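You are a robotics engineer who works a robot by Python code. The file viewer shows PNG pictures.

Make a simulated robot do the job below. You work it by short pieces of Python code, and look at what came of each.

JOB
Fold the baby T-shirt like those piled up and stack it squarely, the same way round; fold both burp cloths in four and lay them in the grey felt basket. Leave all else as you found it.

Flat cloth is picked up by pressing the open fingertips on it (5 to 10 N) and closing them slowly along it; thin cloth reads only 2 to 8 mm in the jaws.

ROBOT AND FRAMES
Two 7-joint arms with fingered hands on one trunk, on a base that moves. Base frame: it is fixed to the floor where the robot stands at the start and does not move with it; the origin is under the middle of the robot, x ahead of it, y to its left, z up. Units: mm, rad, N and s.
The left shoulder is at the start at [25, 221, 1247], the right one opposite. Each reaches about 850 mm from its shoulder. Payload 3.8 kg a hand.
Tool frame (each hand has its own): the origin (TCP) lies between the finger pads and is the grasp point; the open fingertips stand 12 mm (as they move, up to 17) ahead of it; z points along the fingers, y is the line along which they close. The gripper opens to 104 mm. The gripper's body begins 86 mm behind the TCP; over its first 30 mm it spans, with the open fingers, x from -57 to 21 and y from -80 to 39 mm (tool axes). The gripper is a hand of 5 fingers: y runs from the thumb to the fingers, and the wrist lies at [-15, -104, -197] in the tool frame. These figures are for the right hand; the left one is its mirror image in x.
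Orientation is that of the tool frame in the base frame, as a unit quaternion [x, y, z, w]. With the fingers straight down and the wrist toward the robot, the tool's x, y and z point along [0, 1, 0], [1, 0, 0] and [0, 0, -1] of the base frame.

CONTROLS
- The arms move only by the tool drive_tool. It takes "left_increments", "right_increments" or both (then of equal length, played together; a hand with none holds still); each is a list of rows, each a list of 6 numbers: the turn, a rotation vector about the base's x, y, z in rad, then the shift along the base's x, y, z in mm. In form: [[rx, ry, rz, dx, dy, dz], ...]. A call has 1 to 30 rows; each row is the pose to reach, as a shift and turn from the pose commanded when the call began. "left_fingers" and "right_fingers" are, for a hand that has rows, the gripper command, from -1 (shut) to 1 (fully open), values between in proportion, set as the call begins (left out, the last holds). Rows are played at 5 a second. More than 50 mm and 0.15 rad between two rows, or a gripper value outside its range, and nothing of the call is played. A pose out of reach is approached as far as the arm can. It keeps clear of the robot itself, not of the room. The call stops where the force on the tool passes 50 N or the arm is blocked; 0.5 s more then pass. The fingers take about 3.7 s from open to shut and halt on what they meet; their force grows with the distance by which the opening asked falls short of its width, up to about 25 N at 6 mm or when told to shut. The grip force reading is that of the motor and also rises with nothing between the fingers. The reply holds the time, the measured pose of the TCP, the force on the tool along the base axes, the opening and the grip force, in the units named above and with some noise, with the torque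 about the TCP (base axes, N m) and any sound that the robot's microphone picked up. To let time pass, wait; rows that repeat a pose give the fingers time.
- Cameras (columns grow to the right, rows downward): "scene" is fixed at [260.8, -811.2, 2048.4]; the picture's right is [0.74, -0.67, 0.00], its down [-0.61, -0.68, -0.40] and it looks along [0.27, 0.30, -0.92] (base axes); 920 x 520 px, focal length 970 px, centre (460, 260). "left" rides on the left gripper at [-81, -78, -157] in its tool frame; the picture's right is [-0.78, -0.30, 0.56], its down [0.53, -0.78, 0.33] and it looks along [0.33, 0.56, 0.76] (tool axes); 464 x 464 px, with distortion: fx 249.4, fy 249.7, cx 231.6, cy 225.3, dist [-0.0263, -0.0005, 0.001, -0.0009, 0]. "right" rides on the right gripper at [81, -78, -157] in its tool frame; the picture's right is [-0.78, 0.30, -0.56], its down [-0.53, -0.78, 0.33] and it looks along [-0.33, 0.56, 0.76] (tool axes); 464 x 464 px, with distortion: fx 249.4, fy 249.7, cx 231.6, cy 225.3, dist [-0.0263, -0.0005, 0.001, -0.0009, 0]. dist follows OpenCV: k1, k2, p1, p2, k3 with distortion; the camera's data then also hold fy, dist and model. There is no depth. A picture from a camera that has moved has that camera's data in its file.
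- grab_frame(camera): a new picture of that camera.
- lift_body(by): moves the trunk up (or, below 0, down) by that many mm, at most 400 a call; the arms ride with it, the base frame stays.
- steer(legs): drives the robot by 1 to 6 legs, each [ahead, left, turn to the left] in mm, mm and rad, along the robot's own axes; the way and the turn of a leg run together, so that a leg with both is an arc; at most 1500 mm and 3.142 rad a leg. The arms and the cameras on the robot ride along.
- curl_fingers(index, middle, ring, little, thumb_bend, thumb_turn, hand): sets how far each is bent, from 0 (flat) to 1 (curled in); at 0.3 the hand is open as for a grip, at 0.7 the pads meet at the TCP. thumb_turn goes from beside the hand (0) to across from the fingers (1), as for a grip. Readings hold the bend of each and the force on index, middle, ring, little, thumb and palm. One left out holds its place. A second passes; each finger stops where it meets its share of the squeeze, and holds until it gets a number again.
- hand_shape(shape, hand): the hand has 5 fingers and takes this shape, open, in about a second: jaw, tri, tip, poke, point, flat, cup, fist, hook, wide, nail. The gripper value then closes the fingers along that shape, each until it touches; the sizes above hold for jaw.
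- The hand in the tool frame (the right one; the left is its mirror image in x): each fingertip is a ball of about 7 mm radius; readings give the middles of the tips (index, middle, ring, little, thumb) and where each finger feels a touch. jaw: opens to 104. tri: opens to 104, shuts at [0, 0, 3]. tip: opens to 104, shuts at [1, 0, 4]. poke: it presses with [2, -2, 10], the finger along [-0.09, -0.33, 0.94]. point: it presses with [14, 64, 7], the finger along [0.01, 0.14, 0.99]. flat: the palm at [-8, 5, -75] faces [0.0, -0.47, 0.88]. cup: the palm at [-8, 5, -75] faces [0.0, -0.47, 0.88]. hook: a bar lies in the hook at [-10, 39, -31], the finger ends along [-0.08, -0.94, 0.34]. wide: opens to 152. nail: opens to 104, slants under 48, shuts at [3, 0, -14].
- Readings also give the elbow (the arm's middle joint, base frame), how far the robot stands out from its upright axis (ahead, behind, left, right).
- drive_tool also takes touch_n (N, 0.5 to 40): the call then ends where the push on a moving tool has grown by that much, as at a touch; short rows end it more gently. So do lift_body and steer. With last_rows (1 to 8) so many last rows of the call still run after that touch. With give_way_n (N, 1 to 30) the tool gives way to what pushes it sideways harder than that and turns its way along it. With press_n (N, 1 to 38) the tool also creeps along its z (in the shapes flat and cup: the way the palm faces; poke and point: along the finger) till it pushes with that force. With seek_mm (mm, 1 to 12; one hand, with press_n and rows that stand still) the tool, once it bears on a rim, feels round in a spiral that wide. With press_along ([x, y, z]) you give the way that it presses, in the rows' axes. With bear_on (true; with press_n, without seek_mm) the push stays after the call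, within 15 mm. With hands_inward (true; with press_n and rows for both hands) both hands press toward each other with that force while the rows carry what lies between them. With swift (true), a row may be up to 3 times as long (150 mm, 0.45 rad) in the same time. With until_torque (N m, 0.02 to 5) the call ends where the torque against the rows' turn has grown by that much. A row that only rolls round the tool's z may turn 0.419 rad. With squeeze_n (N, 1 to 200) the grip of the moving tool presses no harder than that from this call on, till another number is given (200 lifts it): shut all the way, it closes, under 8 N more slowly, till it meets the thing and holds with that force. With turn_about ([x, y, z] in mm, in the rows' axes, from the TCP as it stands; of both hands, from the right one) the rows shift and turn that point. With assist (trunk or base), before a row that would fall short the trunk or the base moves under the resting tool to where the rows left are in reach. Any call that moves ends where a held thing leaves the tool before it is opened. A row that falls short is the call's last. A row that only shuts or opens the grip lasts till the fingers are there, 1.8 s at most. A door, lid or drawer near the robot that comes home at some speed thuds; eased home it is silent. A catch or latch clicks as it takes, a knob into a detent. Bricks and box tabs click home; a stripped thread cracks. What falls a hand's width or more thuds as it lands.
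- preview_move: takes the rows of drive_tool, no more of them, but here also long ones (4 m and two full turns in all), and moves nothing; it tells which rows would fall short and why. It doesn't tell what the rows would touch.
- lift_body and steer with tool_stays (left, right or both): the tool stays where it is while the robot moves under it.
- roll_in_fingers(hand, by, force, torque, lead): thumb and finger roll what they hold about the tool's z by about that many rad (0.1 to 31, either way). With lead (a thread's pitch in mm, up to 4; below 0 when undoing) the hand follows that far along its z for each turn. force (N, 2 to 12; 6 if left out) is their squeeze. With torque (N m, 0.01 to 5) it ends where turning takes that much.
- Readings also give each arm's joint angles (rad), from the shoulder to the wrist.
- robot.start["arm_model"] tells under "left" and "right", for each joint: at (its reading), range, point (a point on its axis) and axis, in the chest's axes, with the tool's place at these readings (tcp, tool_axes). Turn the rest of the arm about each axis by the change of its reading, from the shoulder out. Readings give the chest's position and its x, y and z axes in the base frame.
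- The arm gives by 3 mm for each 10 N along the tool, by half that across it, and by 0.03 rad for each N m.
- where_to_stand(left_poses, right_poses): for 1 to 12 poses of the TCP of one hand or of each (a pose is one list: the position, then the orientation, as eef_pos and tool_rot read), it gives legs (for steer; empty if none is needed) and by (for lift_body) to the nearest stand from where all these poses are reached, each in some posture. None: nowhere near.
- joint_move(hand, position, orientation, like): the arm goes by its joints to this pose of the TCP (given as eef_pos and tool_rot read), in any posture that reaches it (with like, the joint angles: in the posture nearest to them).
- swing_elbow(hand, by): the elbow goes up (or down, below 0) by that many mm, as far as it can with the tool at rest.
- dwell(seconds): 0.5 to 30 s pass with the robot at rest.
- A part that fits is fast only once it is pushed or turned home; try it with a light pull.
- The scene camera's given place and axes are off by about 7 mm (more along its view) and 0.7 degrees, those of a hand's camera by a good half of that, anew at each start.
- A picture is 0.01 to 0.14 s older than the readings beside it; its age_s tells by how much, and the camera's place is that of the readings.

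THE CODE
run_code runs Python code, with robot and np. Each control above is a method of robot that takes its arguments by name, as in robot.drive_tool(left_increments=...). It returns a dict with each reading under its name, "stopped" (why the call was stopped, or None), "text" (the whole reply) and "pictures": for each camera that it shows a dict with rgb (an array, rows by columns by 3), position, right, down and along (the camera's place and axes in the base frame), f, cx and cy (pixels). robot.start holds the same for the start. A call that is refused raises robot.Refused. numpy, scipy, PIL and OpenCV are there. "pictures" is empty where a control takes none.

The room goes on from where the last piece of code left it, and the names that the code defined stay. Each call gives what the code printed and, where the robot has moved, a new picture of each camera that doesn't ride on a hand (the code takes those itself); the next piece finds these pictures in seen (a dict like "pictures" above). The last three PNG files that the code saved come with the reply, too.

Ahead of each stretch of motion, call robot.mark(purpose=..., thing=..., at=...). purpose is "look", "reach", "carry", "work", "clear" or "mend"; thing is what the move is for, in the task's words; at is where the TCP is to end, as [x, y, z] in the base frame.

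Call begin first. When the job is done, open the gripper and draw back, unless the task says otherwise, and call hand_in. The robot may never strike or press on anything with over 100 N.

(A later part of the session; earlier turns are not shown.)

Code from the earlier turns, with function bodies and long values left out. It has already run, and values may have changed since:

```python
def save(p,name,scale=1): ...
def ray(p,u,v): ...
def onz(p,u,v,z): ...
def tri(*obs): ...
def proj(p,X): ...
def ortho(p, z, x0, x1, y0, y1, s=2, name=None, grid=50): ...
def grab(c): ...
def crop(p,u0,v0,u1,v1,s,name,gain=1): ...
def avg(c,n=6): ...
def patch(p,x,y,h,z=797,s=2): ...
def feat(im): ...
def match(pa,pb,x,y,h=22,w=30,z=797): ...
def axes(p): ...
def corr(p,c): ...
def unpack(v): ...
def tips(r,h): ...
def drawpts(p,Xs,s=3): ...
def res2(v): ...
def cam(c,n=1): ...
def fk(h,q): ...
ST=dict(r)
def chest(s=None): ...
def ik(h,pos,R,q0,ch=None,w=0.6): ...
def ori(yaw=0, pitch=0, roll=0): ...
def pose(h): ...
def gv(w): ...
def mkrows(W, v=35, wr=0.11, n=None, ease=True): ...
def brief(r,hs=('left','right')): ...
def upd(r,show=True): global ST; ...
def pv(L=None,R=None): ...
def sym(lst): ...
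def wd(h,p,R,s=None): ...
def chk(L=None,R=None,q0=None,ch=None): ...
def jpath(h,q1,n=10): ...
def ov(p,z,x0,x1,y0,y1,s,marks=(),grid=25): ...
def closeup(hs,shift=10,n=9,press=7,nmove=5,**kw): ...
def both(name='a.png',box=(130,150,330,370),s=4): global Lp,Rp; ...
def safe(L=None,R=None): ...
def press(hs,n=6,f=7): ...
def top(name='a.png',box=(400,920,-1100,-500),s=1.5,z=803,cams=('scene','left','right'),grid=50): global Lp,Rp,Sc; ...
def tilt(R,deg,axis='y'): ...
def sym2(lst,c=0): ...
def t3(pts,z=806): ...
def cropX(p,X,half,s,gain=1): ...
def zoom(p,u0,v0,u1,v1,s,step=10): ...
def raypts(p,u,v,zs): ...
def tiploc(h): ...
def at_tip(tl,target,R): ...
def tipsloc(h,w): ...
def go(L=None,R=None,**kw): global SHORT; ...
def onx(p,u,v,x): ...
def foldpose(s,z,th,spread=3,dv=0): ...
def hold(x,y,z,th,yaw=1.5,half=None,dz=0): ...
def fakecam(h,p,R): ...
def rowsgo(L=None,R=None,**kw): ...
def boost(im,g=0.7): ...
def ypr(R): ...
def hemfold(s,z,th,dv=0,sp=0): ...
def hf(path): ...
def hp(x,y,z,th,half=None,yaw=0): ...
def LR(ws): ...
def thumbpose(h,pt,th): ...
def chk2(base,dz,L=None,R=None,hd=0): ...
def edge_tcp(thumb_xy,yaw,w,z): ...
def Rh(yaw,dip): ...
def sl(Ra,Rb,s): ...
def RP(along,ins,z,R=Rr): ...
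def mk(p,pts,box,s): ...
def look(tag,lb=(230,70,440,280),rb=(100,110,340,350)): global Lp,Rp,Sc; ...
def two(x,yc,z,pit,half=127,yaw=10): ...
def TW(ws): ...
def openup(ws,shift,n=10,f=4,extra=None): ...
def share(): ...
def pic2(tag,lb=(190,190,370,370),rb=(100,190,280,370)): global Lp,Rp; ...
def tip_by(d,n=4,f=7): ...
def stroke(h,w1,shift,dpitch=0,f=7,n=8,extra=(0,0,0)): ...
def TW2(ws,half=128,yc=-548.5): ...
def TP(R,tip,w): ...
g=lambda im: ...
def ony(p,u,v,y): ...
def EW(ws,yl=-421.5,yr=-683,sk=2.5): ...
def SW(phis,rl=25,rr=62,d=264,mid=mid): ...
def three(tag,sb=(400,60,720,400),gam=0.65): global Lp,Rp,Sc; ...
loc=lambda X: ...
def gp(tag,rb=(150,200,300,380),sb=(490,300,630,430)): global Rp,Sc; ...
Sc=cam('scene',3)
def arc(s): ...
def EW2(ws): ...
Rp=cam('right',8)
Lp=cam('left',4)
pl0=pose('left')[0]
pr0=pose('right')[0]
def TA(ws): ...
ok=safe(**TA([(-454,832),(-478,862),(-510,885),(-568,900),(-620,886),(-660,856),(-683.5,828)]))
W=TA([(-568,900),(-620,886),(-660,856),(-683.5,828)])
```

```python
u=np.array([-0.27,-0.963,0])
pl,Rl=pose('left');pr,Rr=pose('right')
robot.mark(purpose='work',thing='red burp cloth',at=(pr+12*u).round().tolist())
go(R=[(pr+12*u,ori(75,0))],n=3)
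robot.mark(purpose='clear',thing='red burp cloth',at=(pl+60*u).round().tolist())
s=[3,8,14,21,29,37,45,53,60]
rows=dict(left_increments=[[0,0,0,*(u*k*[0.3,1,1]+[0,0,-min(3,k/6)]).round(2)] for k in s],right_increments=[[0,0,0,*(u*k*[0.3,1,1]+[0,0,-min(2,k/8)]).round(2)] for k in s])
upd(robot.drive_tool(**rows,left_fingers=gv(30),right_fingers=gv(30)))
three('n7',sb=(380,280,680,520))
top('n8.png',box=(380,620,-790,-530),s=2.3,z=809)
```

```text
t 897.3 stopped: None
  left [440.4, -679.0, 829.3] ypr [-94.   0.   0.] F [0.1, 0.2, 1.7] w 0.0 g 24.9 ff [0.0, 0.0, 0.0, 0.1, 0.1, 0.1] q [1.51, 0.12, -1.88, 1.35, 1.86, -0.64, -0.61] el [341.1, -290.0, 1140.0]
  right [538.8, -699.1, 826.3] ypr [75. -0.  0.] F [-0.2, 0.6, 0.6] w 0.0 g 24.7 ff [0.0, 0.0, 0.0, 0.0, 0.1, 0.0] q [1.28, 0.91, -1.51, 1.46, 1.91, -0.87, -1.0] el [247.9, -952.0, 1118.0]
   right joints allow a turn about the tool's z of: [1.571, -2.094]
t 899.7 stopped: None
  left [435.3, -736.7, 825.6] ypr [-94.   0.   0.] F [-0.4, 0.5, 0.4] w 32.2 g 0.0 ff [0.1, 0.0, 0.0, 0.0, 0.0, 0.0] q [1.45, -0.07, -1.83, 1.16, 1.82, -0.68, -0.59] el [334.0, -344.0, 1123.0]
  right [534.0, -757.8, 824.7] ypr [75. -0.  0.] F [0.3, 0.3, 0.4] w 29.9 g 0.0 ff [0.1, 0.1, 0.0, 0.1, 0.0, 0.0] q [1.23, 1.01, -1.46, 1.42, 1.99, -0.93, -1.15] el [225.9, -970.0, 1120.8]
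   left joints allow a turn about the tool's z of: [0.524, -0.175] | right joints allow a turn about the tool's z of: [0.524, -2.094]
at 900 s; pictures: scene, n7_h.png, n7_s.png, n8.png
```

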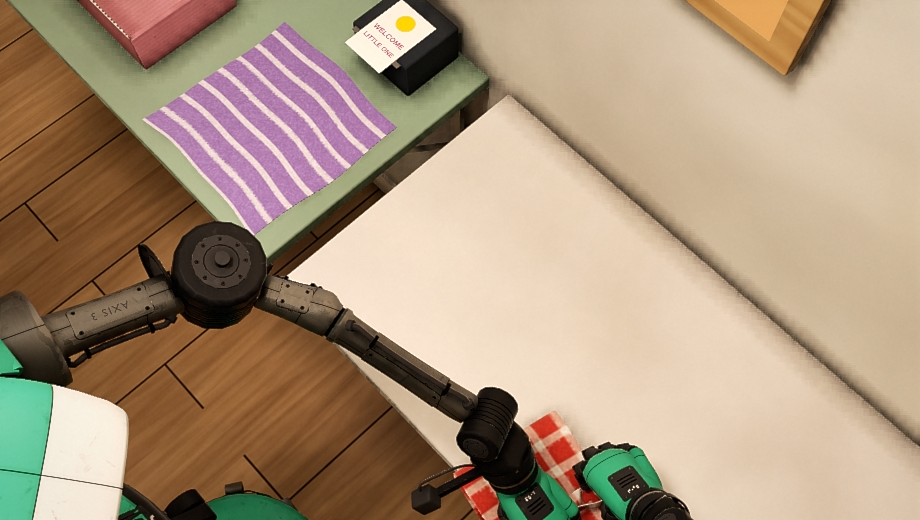

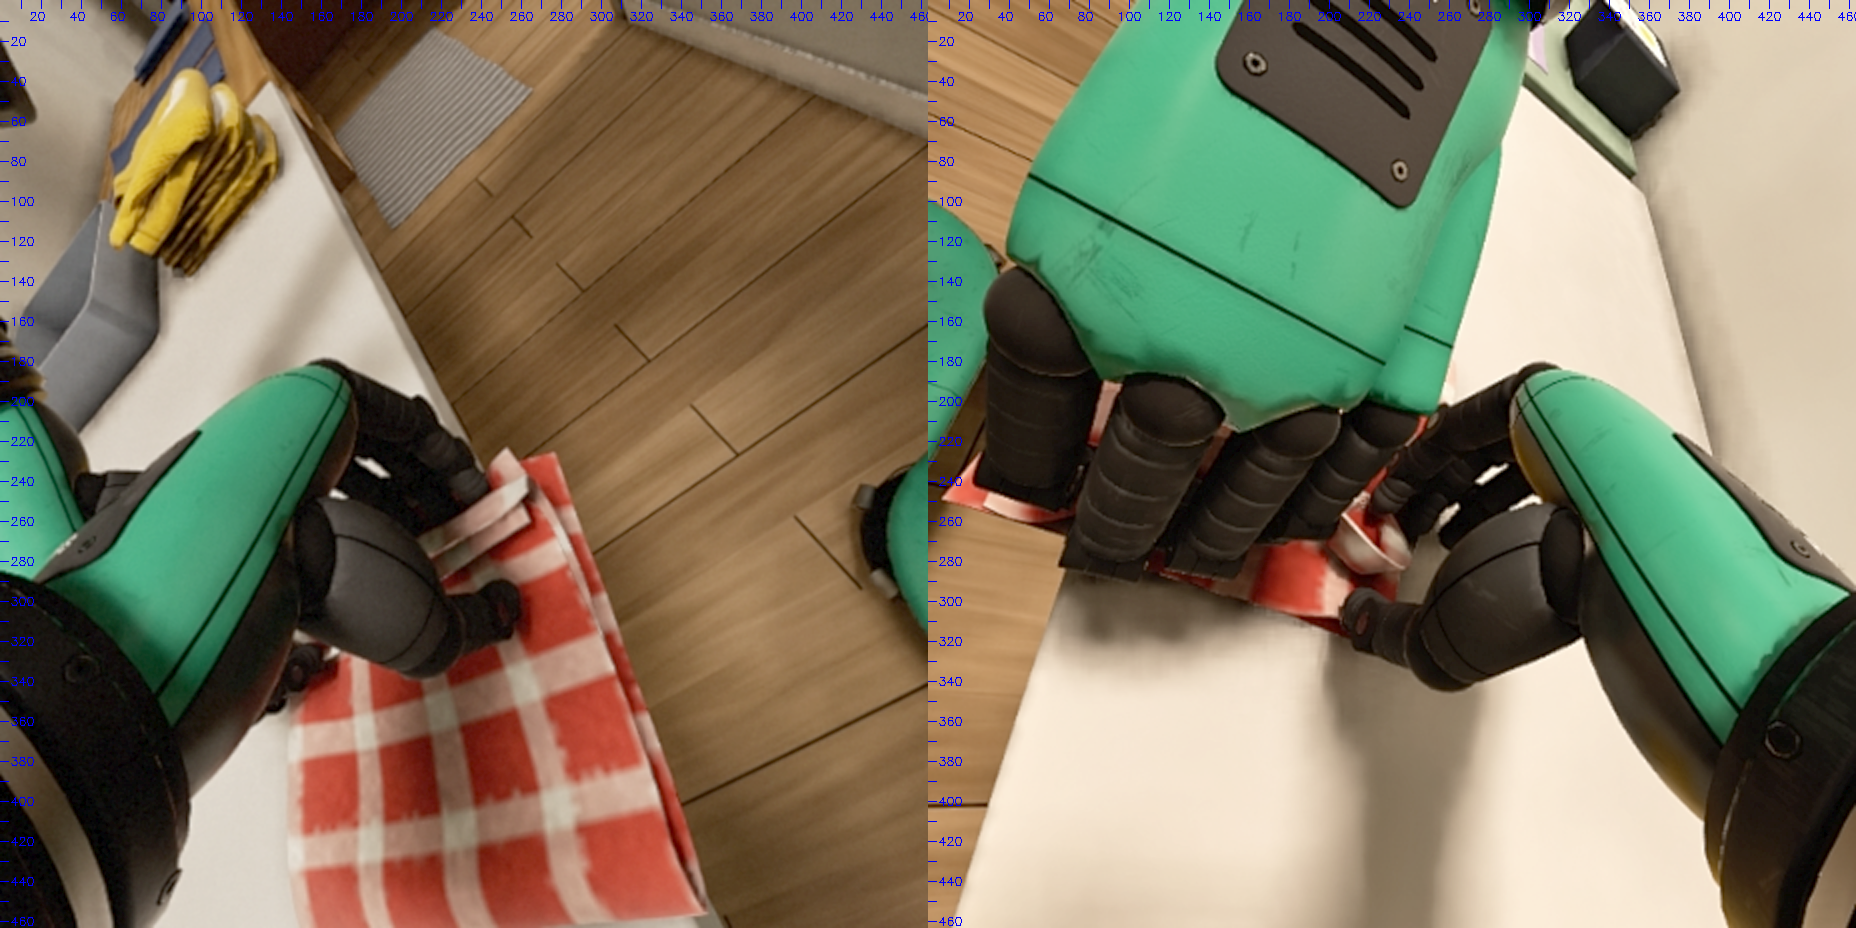

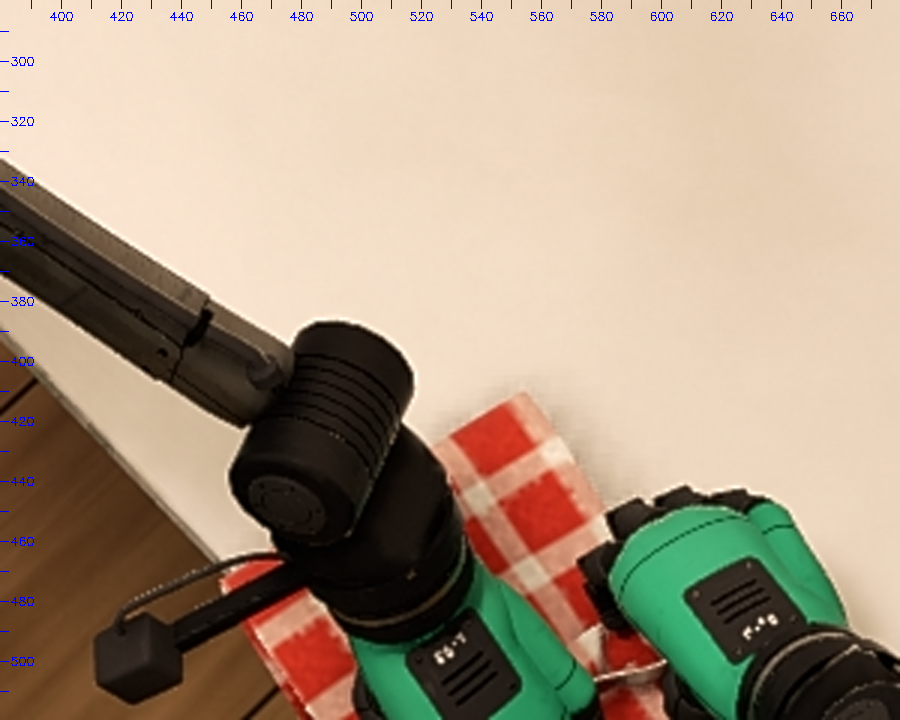

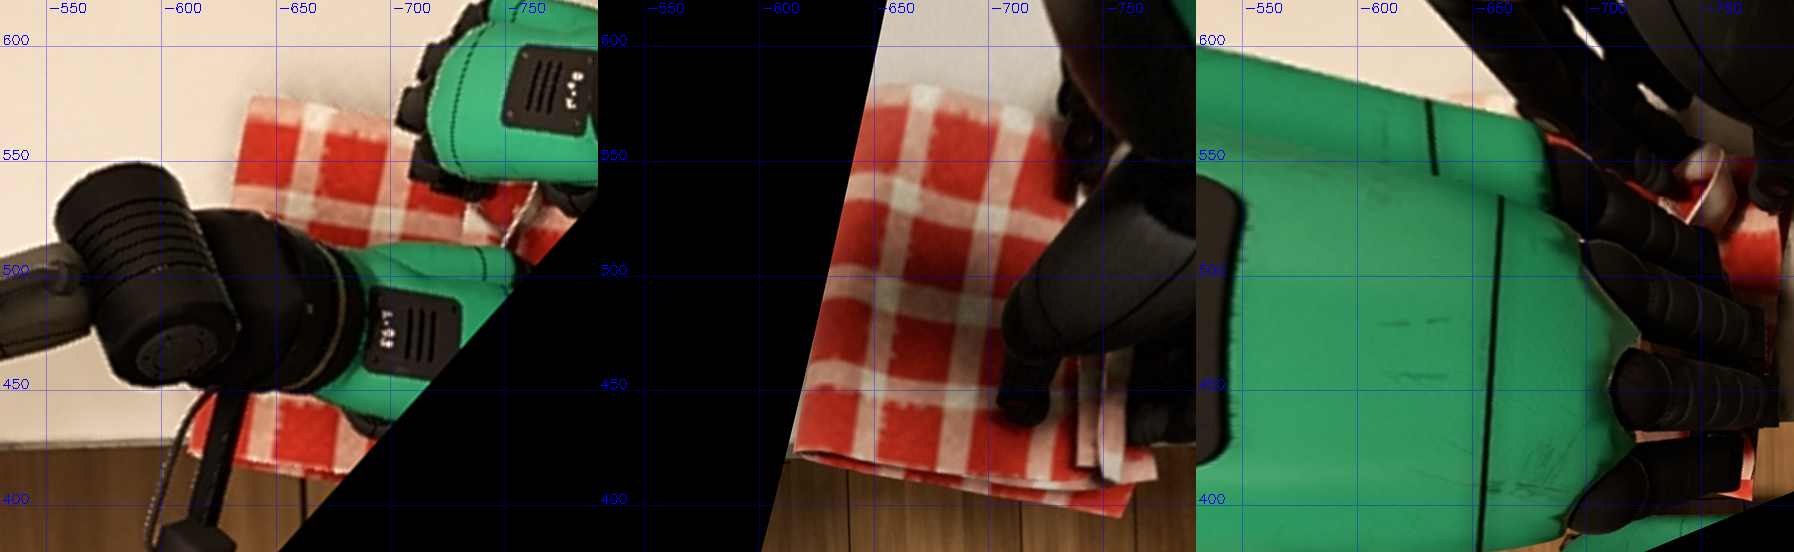

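```python
pl,Rl=pose('left');pr,Rr=pose('right')
Lw=[(pl+[0,0,22],None),((448,-733,868),ori(-97,4))]
Rw=[(pr+[0,0,24],None),((548,-790,885),ori(62,12))]
ok=safe(L=Lw,R=Rw);print(ok)
if ok:
    robot.mark(purpose='clear',thing='red burp cloth',at=[448,-733,868])
    go(L=Lw,R=Rw,v=18)
    robot.mark(purpose='reach',thing='red burp cloth',at=[448,-733,868])
    upd(robot.steer(legs=[[0,-140,0]],tool_stays='left'));print(ST['robot x, y, heading'])
    three('n9',sb=(420,340,680,520))
    top('p0.png',box=(370,610,-820,-580),s=2.5,z=812)
```

```text
True
t 901.8 stopped: None
  left [448.2, -732.6, 868.3] ypr [-97.   4.  -0.] F [-0.4, 0.4, 0.0] w 32.2 g 0.0 ff [0.0, 0.0, 0.1, 0.0, 0.0, 0.0] q [1.43, -0.01, -1.67, 1.18, 1.84, -0.8, -0.71] el [336.1, -329.1, 1122.0]
  right [548.1, -789.0, 885.5] ypr [62. 12.  0.] F [0.2, -0.4, 0.5] w 29.9 g 0.1 ff [0.0, 0.1, 0.0, 0.1, 0.1, 0.1] q [1.21, 1.19, -1.38, 1.52, 2.2, -0.8, -1.14] el [184.3, -1001.2, 1138.9]
   left joints allow a turn about the tool's z of: [0.698, -0.349] | right joints allow a turn about the tool's z of: [0.349, -2.269]
t 905.0 stopped: None
  left [448.3, -733.9, 867.6] ypr [-97.   4.  -0.] F [-0.6, 0.1, 0.0] w 32.2 g 0.1 ff [0.0, 0.1, 0.0, 0.1, 0.0, 0.0] q [1.44, 0.44, -1.68, 1.58, 1.85, -0.8, -0.78] el [321.9, -337.2, 1128.1]
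  right [549.3, -929.9, 885.2] ypr [62. 12.  0.] F [0.3, -0.1, 0.5] w 29.9 g 0.0 ff [0.1, 0.0, 0.0, 0.0, 0.0, 0.1] q [1.21, 1.2, -1.38, 1.52, 2.2, -0.8, -1.14] el [184.8, -1141.9, 1138.9]
[22.0, -662.1, 0.018]
at 905 s; pictures: scene, n9_h.png, n9_s.png, p0.png
```

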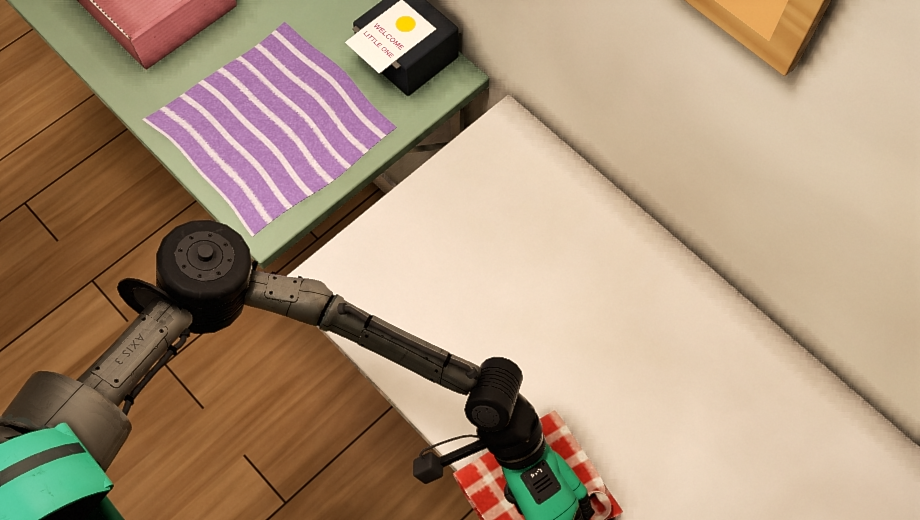

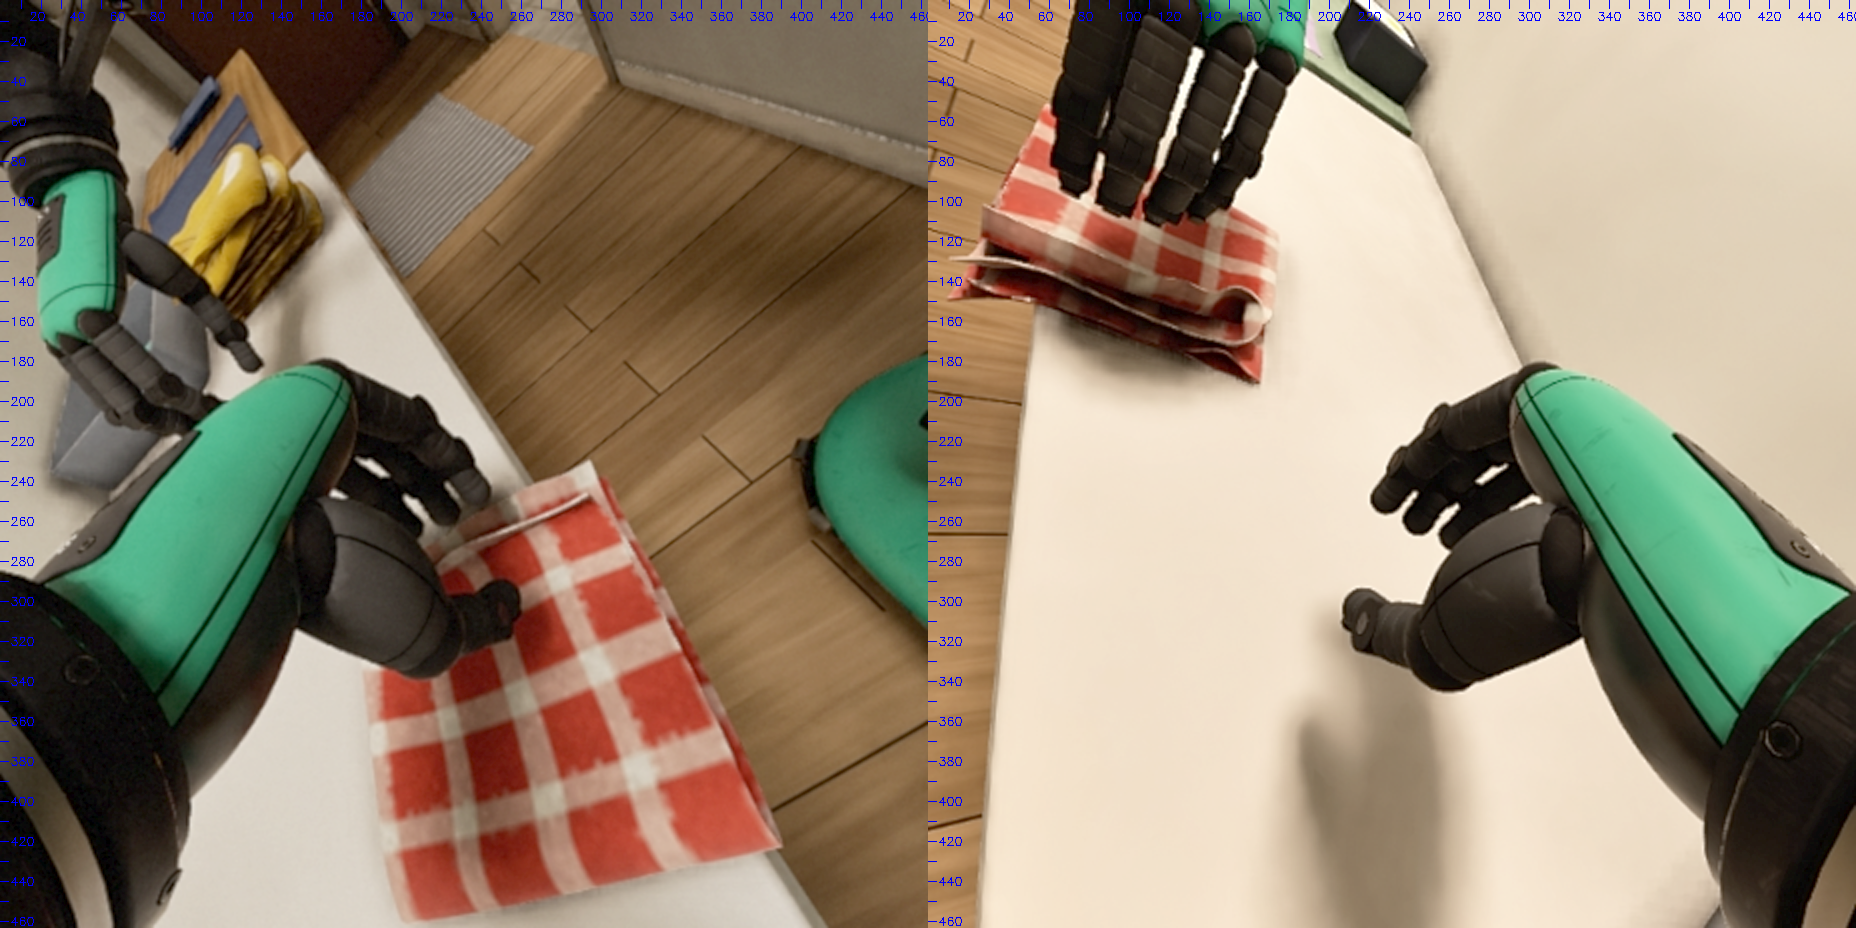

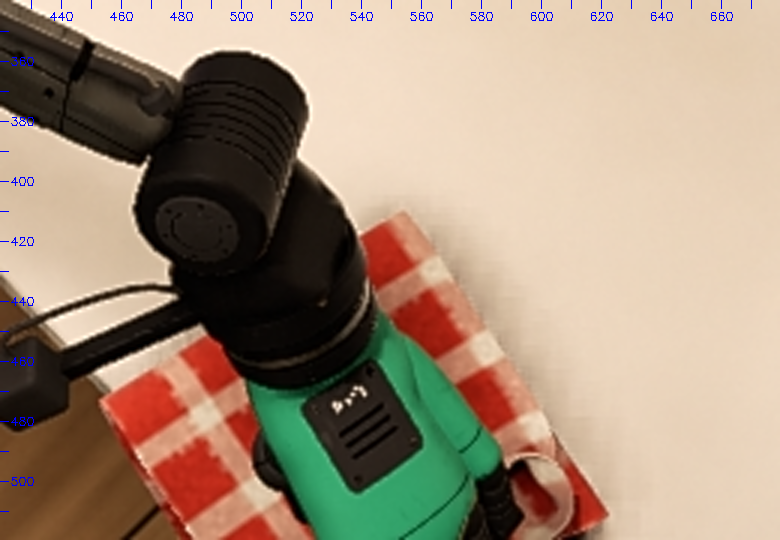

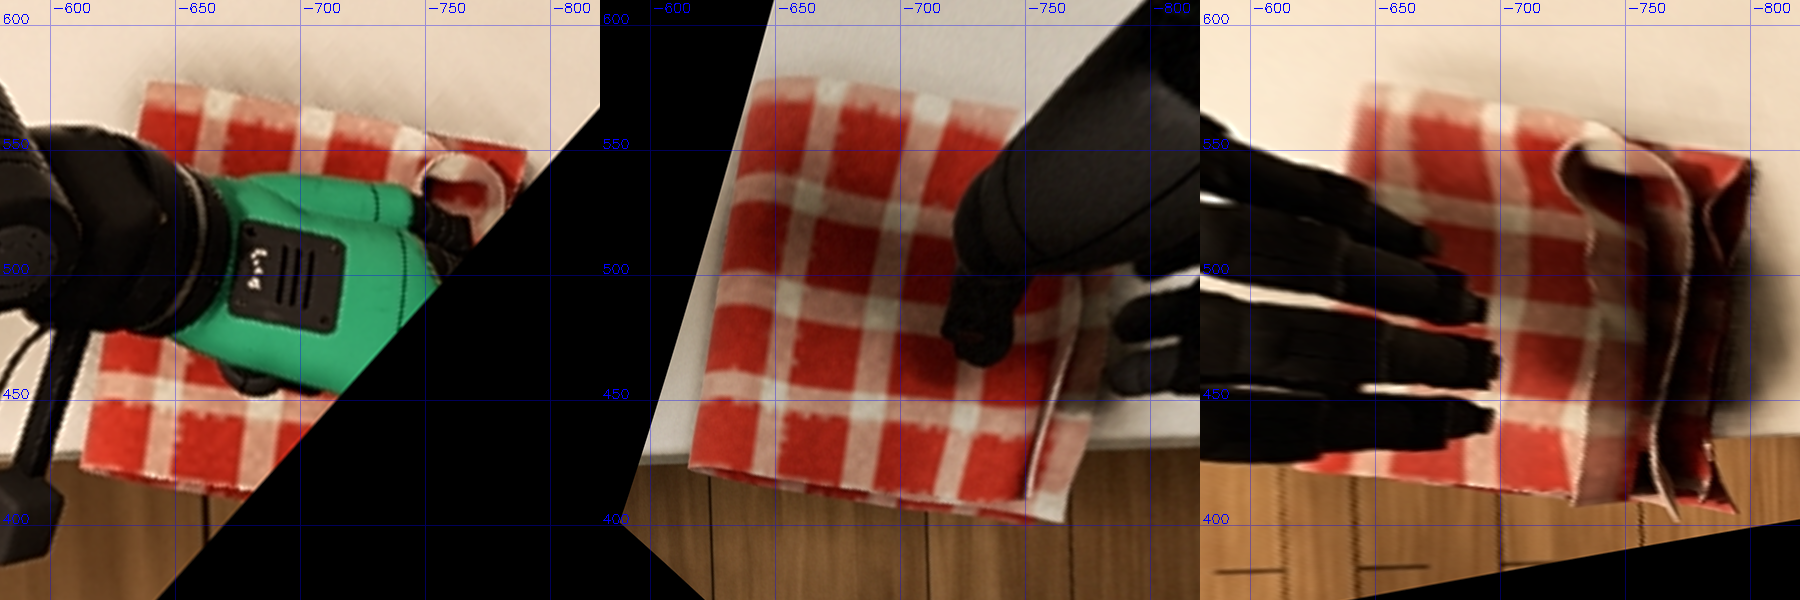

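```python
print('hem top',tri((Lp,293,247),(Rp,29,103)))
Lw=[((484,-729,856),ori(-99,6)),((492,-729,827),ori(-100,6))]
ok=safe(L=Lw);print(ok)
if ok:
    robot.mark(purpose='reach',thing='red burp cloth',at=[492,-729,822])
    go(L=Lw,v=13,lw=16)
    press(['left'],4,4);share()
    print(tips(ST,'left').round(1))
    three('p1',sb=(420,340,680,520))
```

```text
hem top (array([ 410. , -744.3,  824.2]), [0.1, 0.1])
True
t 906.9 stopped: None
  left [491.9, -728.2, 827.7] ypr [-100.    6.   -0.] F [-0.3, 0.1, 0.0] w 14.6 g 0.0 ff [0.0, 0.0, 0.0, 0.0, 0.1, 0.1] q [1.31, 0.35, -1.58, 1.27, 1.96, -0.9, -1.1] el [319.9, -365.0, 1092.2]
  right [549.2, -928.7, 885.1] ypr [62. 12.  0.] F [0.3, -0.2, 0.5] w 29.9 g 0.0 ff [0.1, 0.0, 0.1, 0.0, 0.1, 0.0] q [1.21, 1.2, -1.38, 1.52, 2.2, -0.8, -1.14] el [185.0, -1140.9, 1139.0]
   left joints allow a turn about the tool's z of: [1.047, -0.524]
t 908.3 stopped: None
  left [491.6, -729.5, 820.4] ypr [-100.    6.   -0.] F [-0.4, 0.3, -0.2] w 14.6 g 0.1 ff [0.0, 0.0, 0.0, 0.1, 0.0, 0.1] q [1.29, 0.34, -1.58, 1.26, 1.96, -0.89, -1.12] el [319.0, -368.1, 1089.1]
  right [549.2, -928.6, 885.1] ypr [62. 12.  0.] F [0.2, -0.2, 0.4] w 29.9 g 0.2 ff [0.0, 0.0, 0.0, 0.1, 0.0, 0.0] q [1.21, 1.2, -1.38, 1.52, 2.2, -0.8, -1.14] el [185.9, -1140.9, 1139.0]
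   left joints allow a turn about the tool's z of: [1.047, -0.524]
left Fz -0.2 centre of load along y 64.5 half gap 14.8 [-0.04 -0.04  0.05]
right Fz 0.4 centre of load along y -70.2 half gap 22.45 [-0.03  0.02  0.03]
[[ 482.  -743.   817.9]
 [ 499.5 -746.8  818.7]
 [ 516.4 -750.6  821.7]
 [ 531.3 -752.9  833.9]
 [ 494.6 -714.4  814.6]]
at 908 s; pictures: scene, p1_h.png, p1_s.png
```

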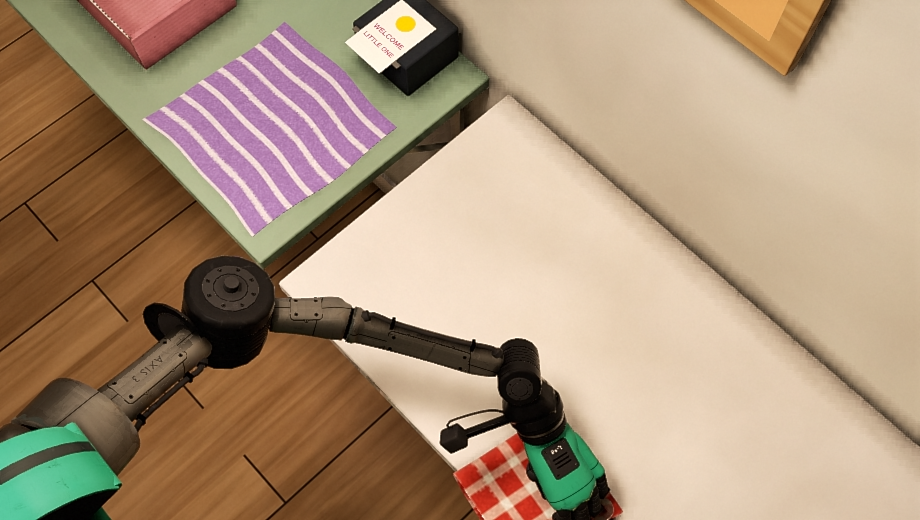

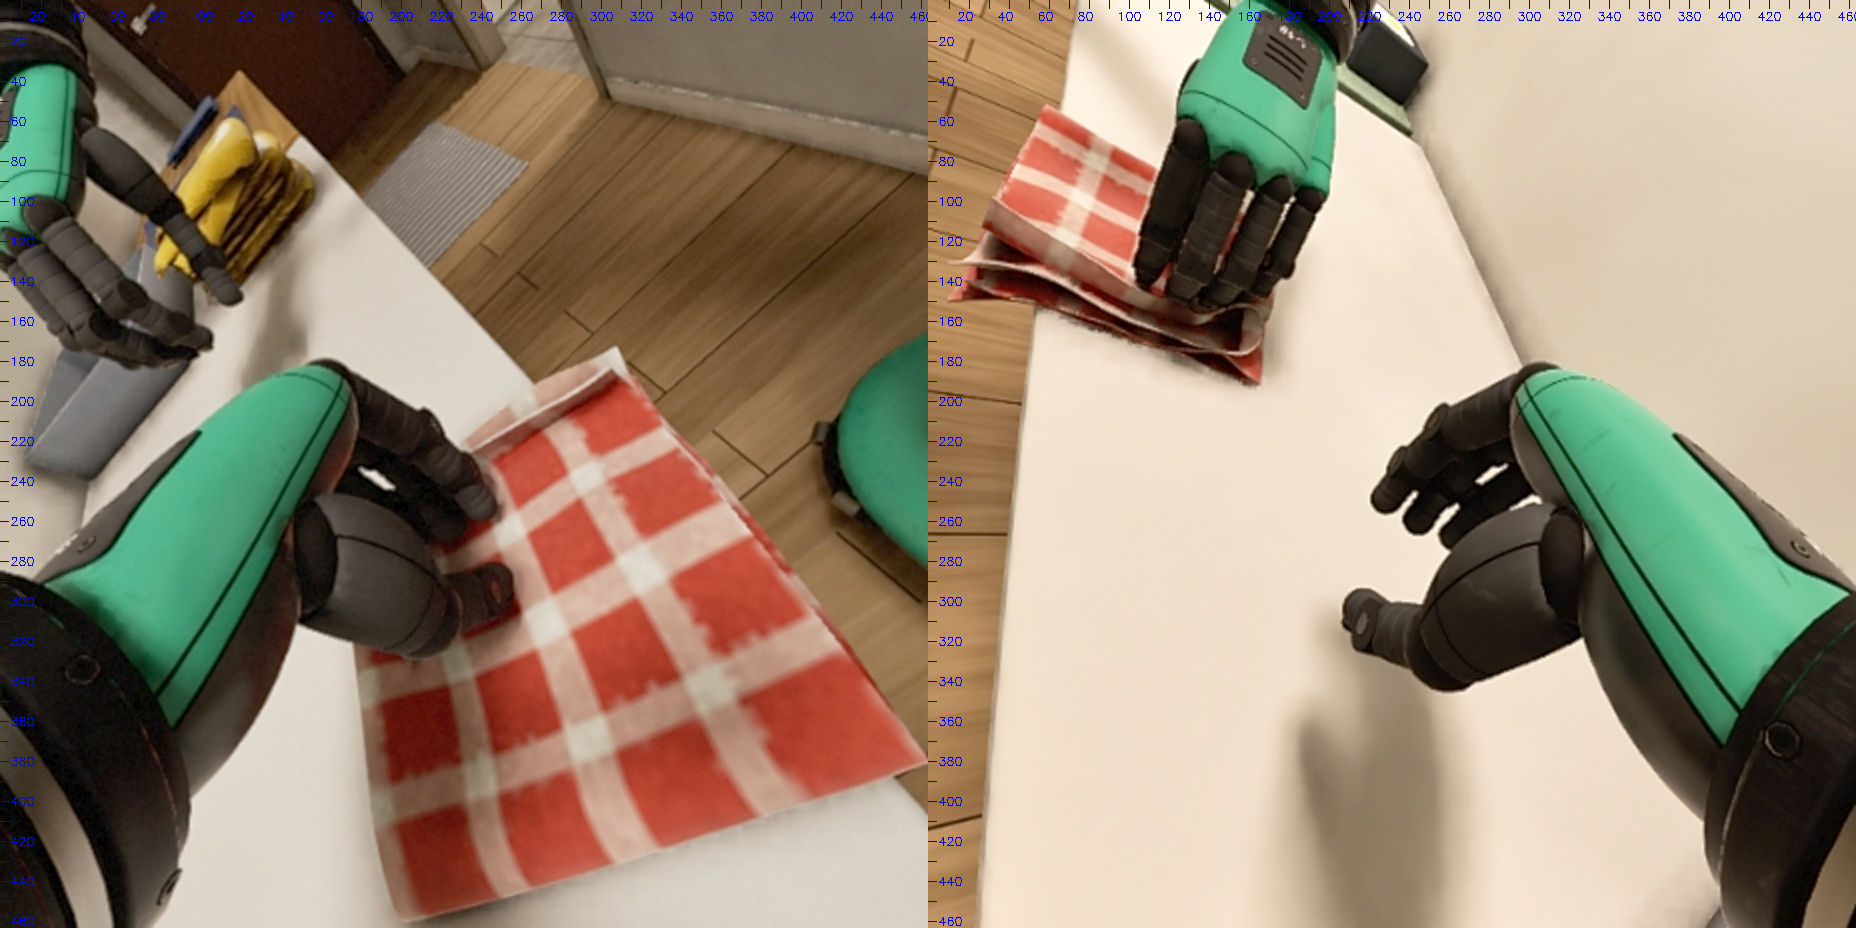

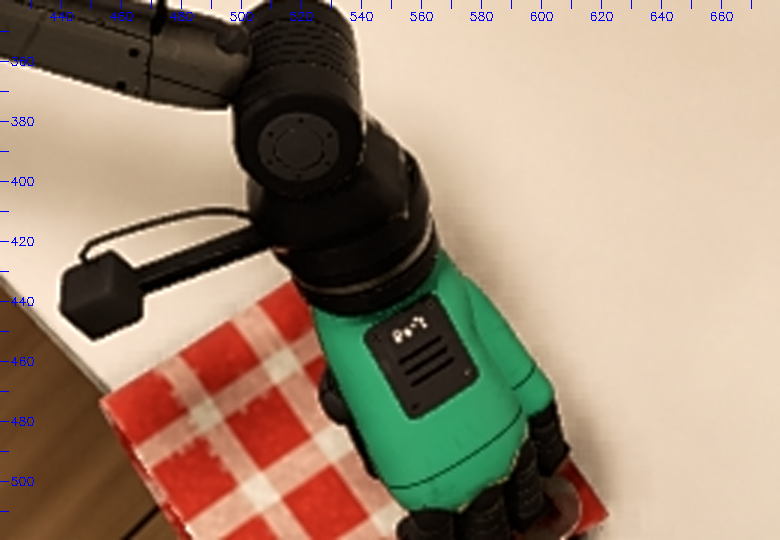

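```python
robot.mark(purpose='work',thing='red burp cloth',at=[486,-763,818])
press(['left'],3,4.5)
stroke('left',86,34,dpitch=-5,f=4.5,n=13)
share();print(tips(ST,'left').round(1))
three('p2',sb=(420,340,680,520))
```

```text
t 909.1 stopped: None
  left [492.0, -729.3, 818.4] ypr [-100.    6.   -0.] F [-0.6, 1.7, 6.1] w 14.8 g 0.1 ff [0.0, 0.1, 0.0, 0.0, 0.1, 0.0] q [1.29, 0.33, -1.58, 1.25, 1.95, -0.89, -1.12] el [319.1, -369.1, 1087.0]
  right [548.7, -928.5, 885.5] ypr [62. 12. -0.] F [0.3, -0.2, 0.5] w 29.9 g 0.0 ff [0.0, 0.0, 0.0, 0.0, 0.1, 0.0] q [1.21, 1.2, -1.38, 1.52, 2.2, -0.8, -1.14] el [185.9, -1140.9, 1139.0]
   left joints allow a turn about the tool's z of: [0.873, -0.524]
t 911.9 stopped: None
  left [486.4, -762.8, 816.8] ypr [-100.    1.    0.] F [0.1, 0.7, 4.1] w 87.6 g 0.0 ff [0.0, 0.0, 0.2, 0.0, 0.0, 0.0] q [1.34, 0.21, -1.63, 1.21, 1.86, -0.88, -0.97] el [329.1, -403.0, 1096.1]
  right [549.0, -928.7, 885.2] ypr [62. 12. -0.] F [0.1, -0.2, 0.3] w 29.9 g 0.0 ff [0.1, 0.1, 0.0, 0.0, 0.0, 0.1] q [1.21, 1.2, -1.38, 1.52, 2.2, -0.8, -1.14] el [185.1, -1141.1, 1139.0]
   left joints allow a turn about the tool's z of: [0.698, -0.349]
left Fz 4.1 centre of load along y -33.7 half gap 51.3 [ 0.13 -0.06  0.03]
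right Fz 0.3 centre of load along y -43.7 half gap 22.45 [-0.02  0.01  0.02]
[[ 472.1 -811.3  813.4]
 [ 489.1 -813.9  812.9]
 [ 505.4 -817.1  817.9]
 [ 520.8 -819.7  834.1]
 [ 494.8 -714.6  811.8]]
at 912 s; pictures: scene, p2_h.png, p2_s.png
```

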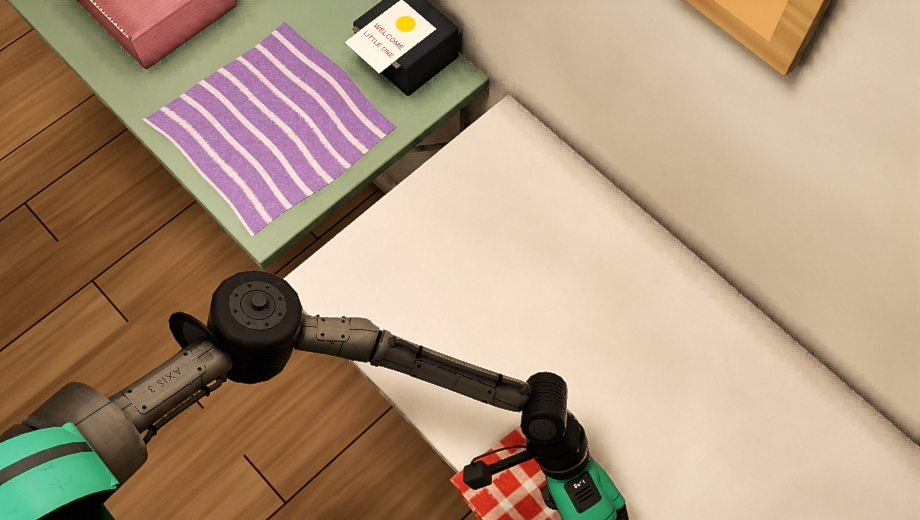

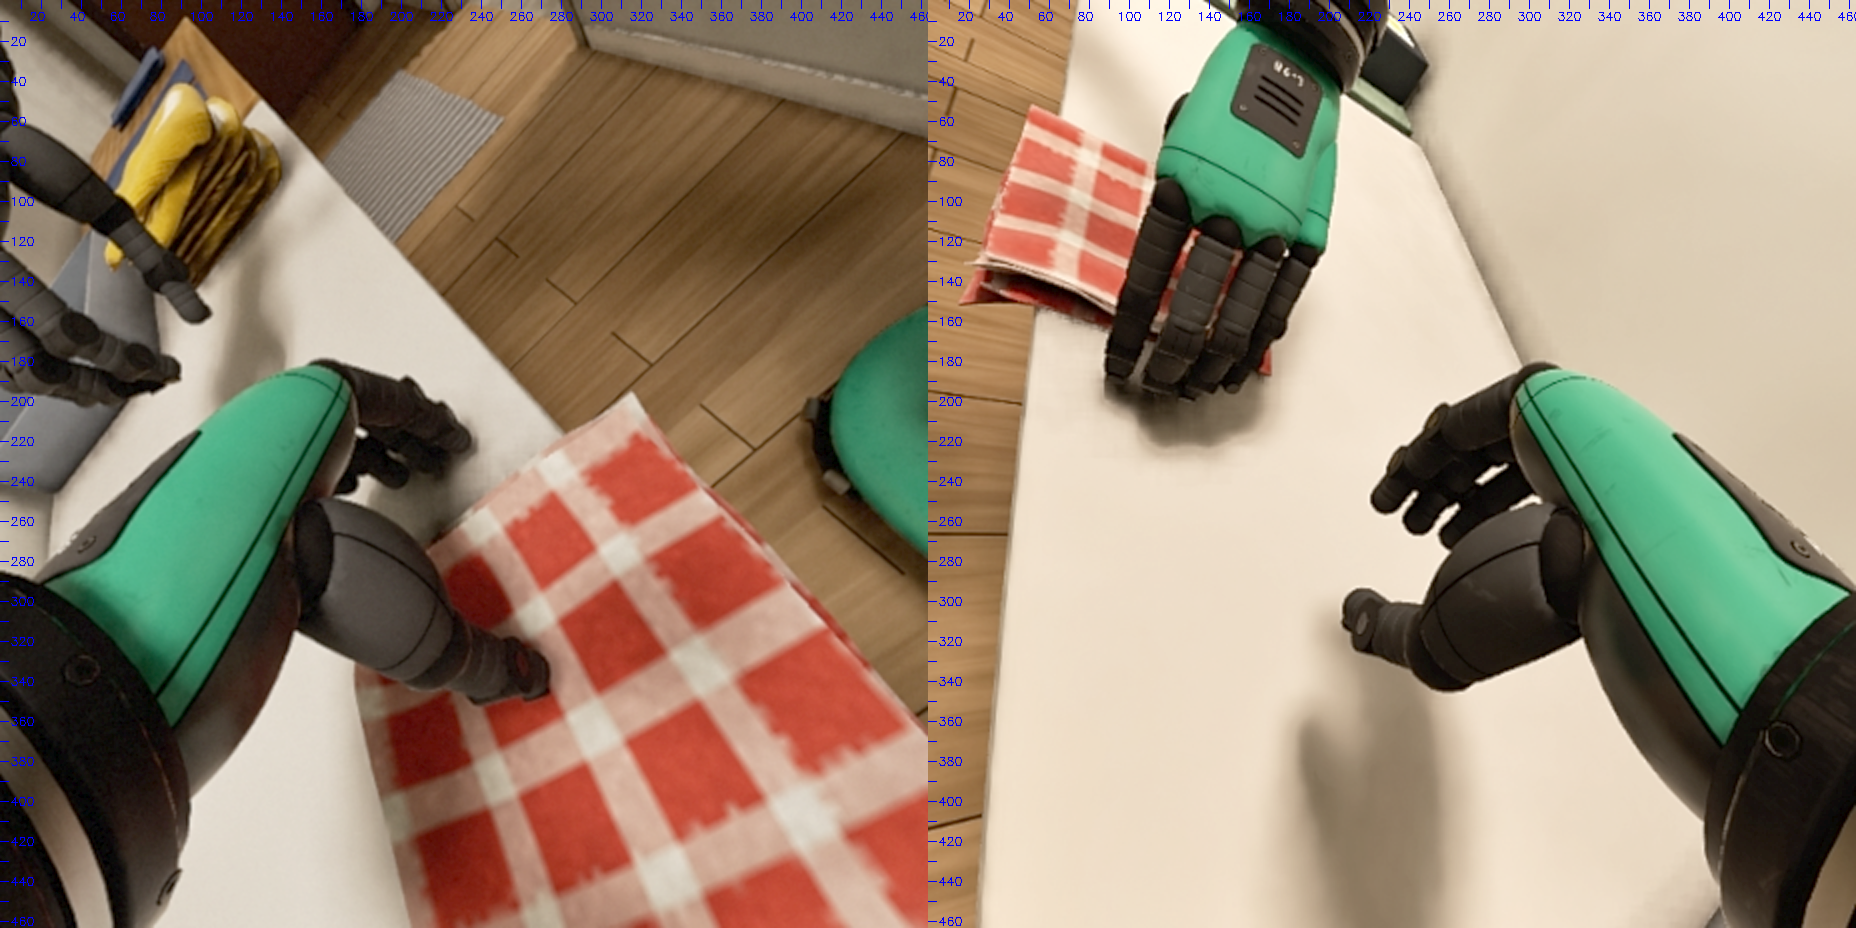

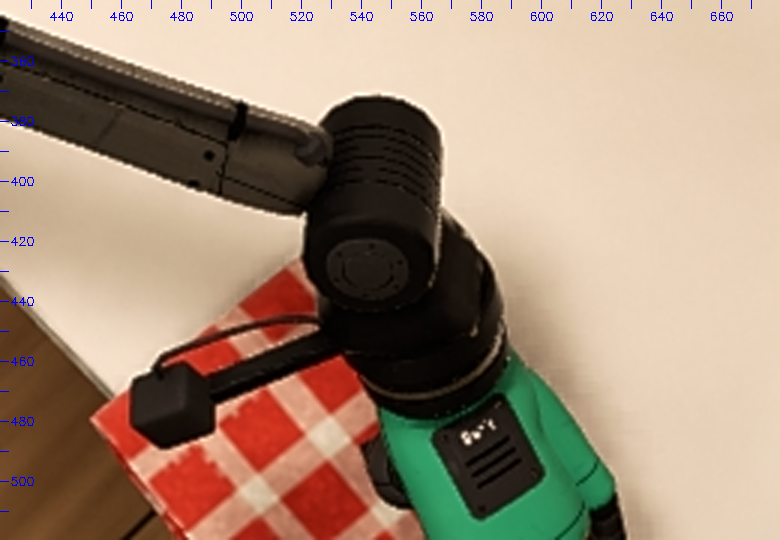

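```python
print('near left',onz(Sc,449.5,479.5,808).round(1),onz(Rp,51,52,808).round(1))
print('near right top',tri((Lp,316,196),(Rp,19,131)),'bottom',onz(Rp,16,151,803).round(1))
print('far right',onz(Rp,171,186,803).round(1))
print('table edge',onz(Lp,281,216,801).round(1),onz(Rp,53,153,801).round(1),onz(Rp,66,58,801).round(1),onz(Sc,456,472,801).round(1))
top('p3.png',box=(370,610,-820,-580),s=2.5,z=807)
```

```text
near left [ 415.3 -614.7  808. ] [ 415.3 -619.8  808. ]
near right top (array([ 407.4, -769.2,  811.2]), [0.1, 0.1]) bottom [ 408.3 -786.1  803. ]
far right [ 560.2 -780.3  803. ]
table edge [ 436.6 -782.9  801. ] [ 435.3 -775.2  801. ] [ 431.2 -606.1  801. ] [ 428.8 -612.1  801. ]
at 912 s; pictures: p3.png
```

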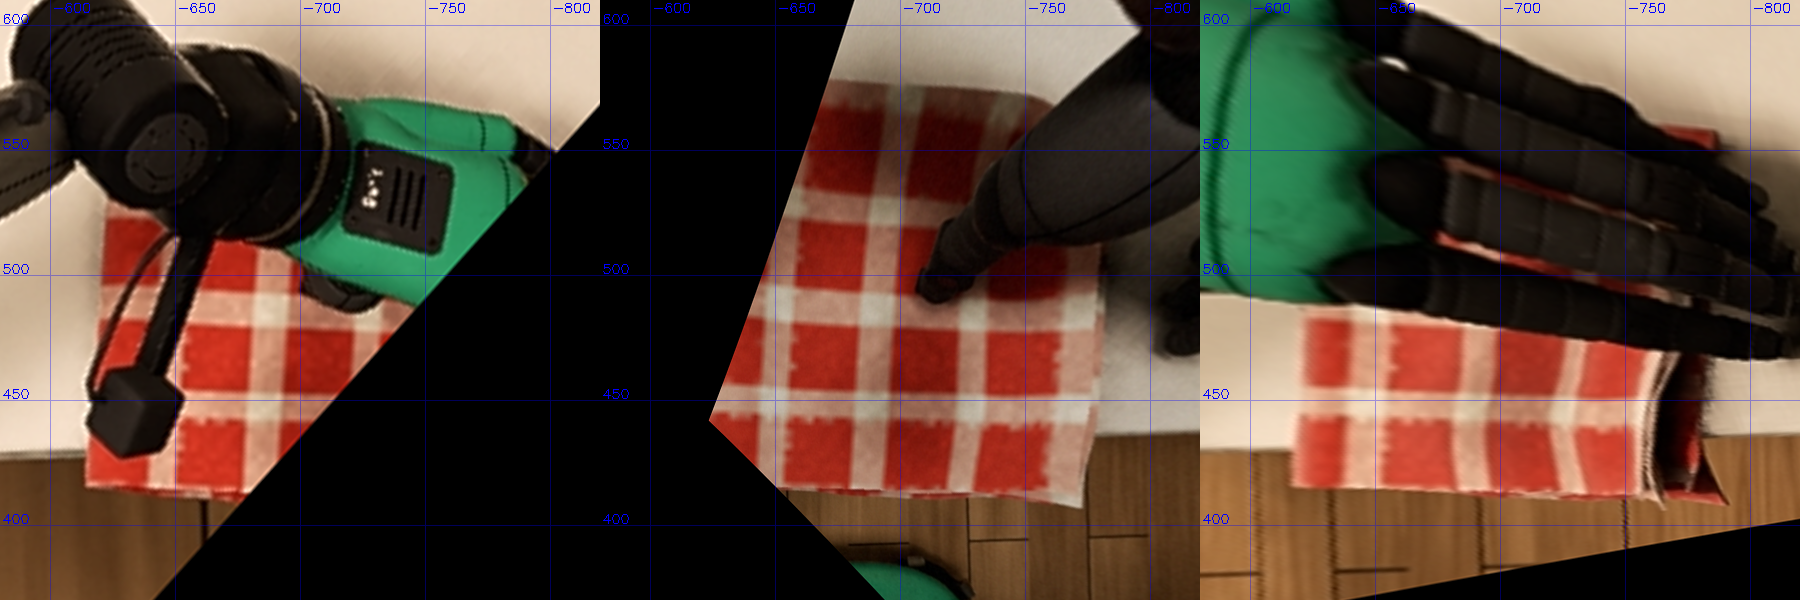

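```python
p,R=pose('left');tb=tips(ST,'left')[4]-p
robot.mark(purpose='work',thing='red burp cloth',at=(p+[-3,0,0]).round().tolist())
rows=[[0,0,np.radians(3.5)*s,-6.5*s,0,0] for s in (.25,.5,.75,1)]
upd(robot.drive_tool(left_increments=rows,press_n=4,turn_about=tb.round(1).tolist()))
p,R=pose('left')
# on to the front of the table with both hands
YC=-694;H=48.5
Lw=[(p+[0,0,30],None),((440,-700,880),ori(-72,24)),((385,YC+H+10,862),ori(-50,50)),((372,YC+H+6,822),ori(-42,65))]
Rw=[((535,-915,888),ori(60,16)),((470,-860,890),ori(52,34)),((392,YC-H-35,865),ori(45,53)),((375,YC-H-6,822),ori(42,65))]
chk(L=Lw,R=Rw);print(safe(L=Lw,R=Rw))
top('p4.png',box=(370,610,-820,-580),s=2.5,z=807)
```

```text
t 913.0 stopped: None
  left [483.0, -763.8, 815.9] ypr [-97.   1.   0.] F [0.7, 0.4, 4.3] w 86.1 g 0.1 ff [0.1, 0.0, 0.1, 0.0, 0.0, 0.0] q [1.34, 0.23, -1.65, 1.25, 1.82, -0.84, -0.88] el [329.0, -398.0, 1096.8]
  right [549.0, -928.6, 885.3] ypr [62. 12. -0.] F [0.2, -0.1, 0.4] w 29.9 g 0.1 ff [0.1, 0.1, 0.1, 0.1, 0.1, 0.1] q [1.21, 1.2, -1.38, 1.52, 2.2, -0.8, -1.14] el [185.9, -1140.9, 1138.9]
   left joints allow a turn about the tool's z of: [0.873, -0.349]
Traceback (most recent call last):
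  File "code331", line 10, in <module>
    chk(L=Lw,R=Rw);print(safe(L=Lw,R=Rw))
    ~~~^^^^^^^^^^^
  File "code12", line 13, in chk
    q,e,el=ik(h,p,Rr,q,ch);print(h[0],np.round(p),'d',wd(h,p,Rr),q.round(2),round(e,1),el);out.setdefault(h,q)
           ~~^^^^^^^^^^^^^
  File "code9", line 14, in ik
    cp,cR=ch or chest();p=cR.T@(np.array(pos)-cp);Rm=cR.T@R.as_matrix()
                                                          ^^^^^^^^^^^
AttributeError: 'NoneType' object has no attribute 'as_matrix'
at 913 s; pictures: scene
```

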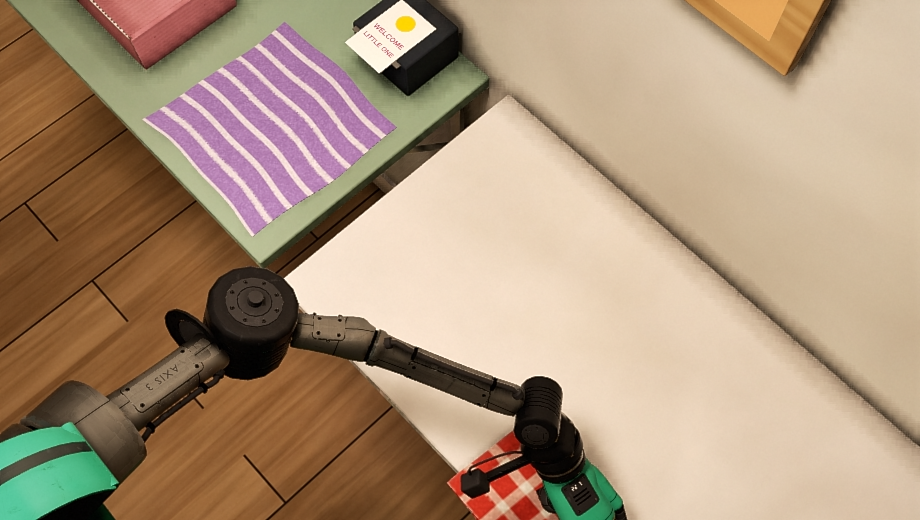

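```python
p,R=pose('left')
Lw[0]=(p+[0,0,30],R)
chk(L=Lw,R=Rw);print(safe(L=Lw,R=Rw))
top('p4.png',box=(370,610,-820,-580),s=2.5,z=807)
```

```text
l [ 483. -764.  846.] d 528 [ 1.23  0.25 -1.41  1.31  1.61 -1.01 -0.81] 0.0 [ 318. -393. 1074.]
l [ 440 -700  880] d 398 [ 0.8   0.75 -1.12  1.95  1.3  -0.58 -0.41] 0.0 [ 212. -258. 1024.]
l [ 385. -636.  862.] d 349 [ 0.19  1.03 -0.99  2.15  1.22  0.27 -0.59] 0.0 [  83. -202. 1022.]
l [ 372. -640.  822.] d 417 [ 0.12  0.85 -1.12  1.87  0.89  0.74 -0.45] 0.0 [  69. -238.  980.]
r [ 535 -915  888] d 469 [ 0.78  1.2  -0.89  1.63  2.06 -0.8  -1.07] 0.0 [  158. -1144.  1105.]
r [ 470 -860  890] d 387 [-0.17  0.99 -0.04  1.99  1.95 -0.58 -1.13] 0.0 [   49. -1125.  1030.]
r [ 392. -778.  865.] d 353 [-0.52  0.27  0.09  2.13  1.91 -0.7  -1.66] 0.0 [ -79. -964.  947.]
r [ 375. -748.  822.] d 415 [-0.52  0.01  0.08  1.88  2.15 -0.94 -2.13] 0.0 [ -84. -888.  937.]
True
at 913 s; pictures: scene, p4.png
```

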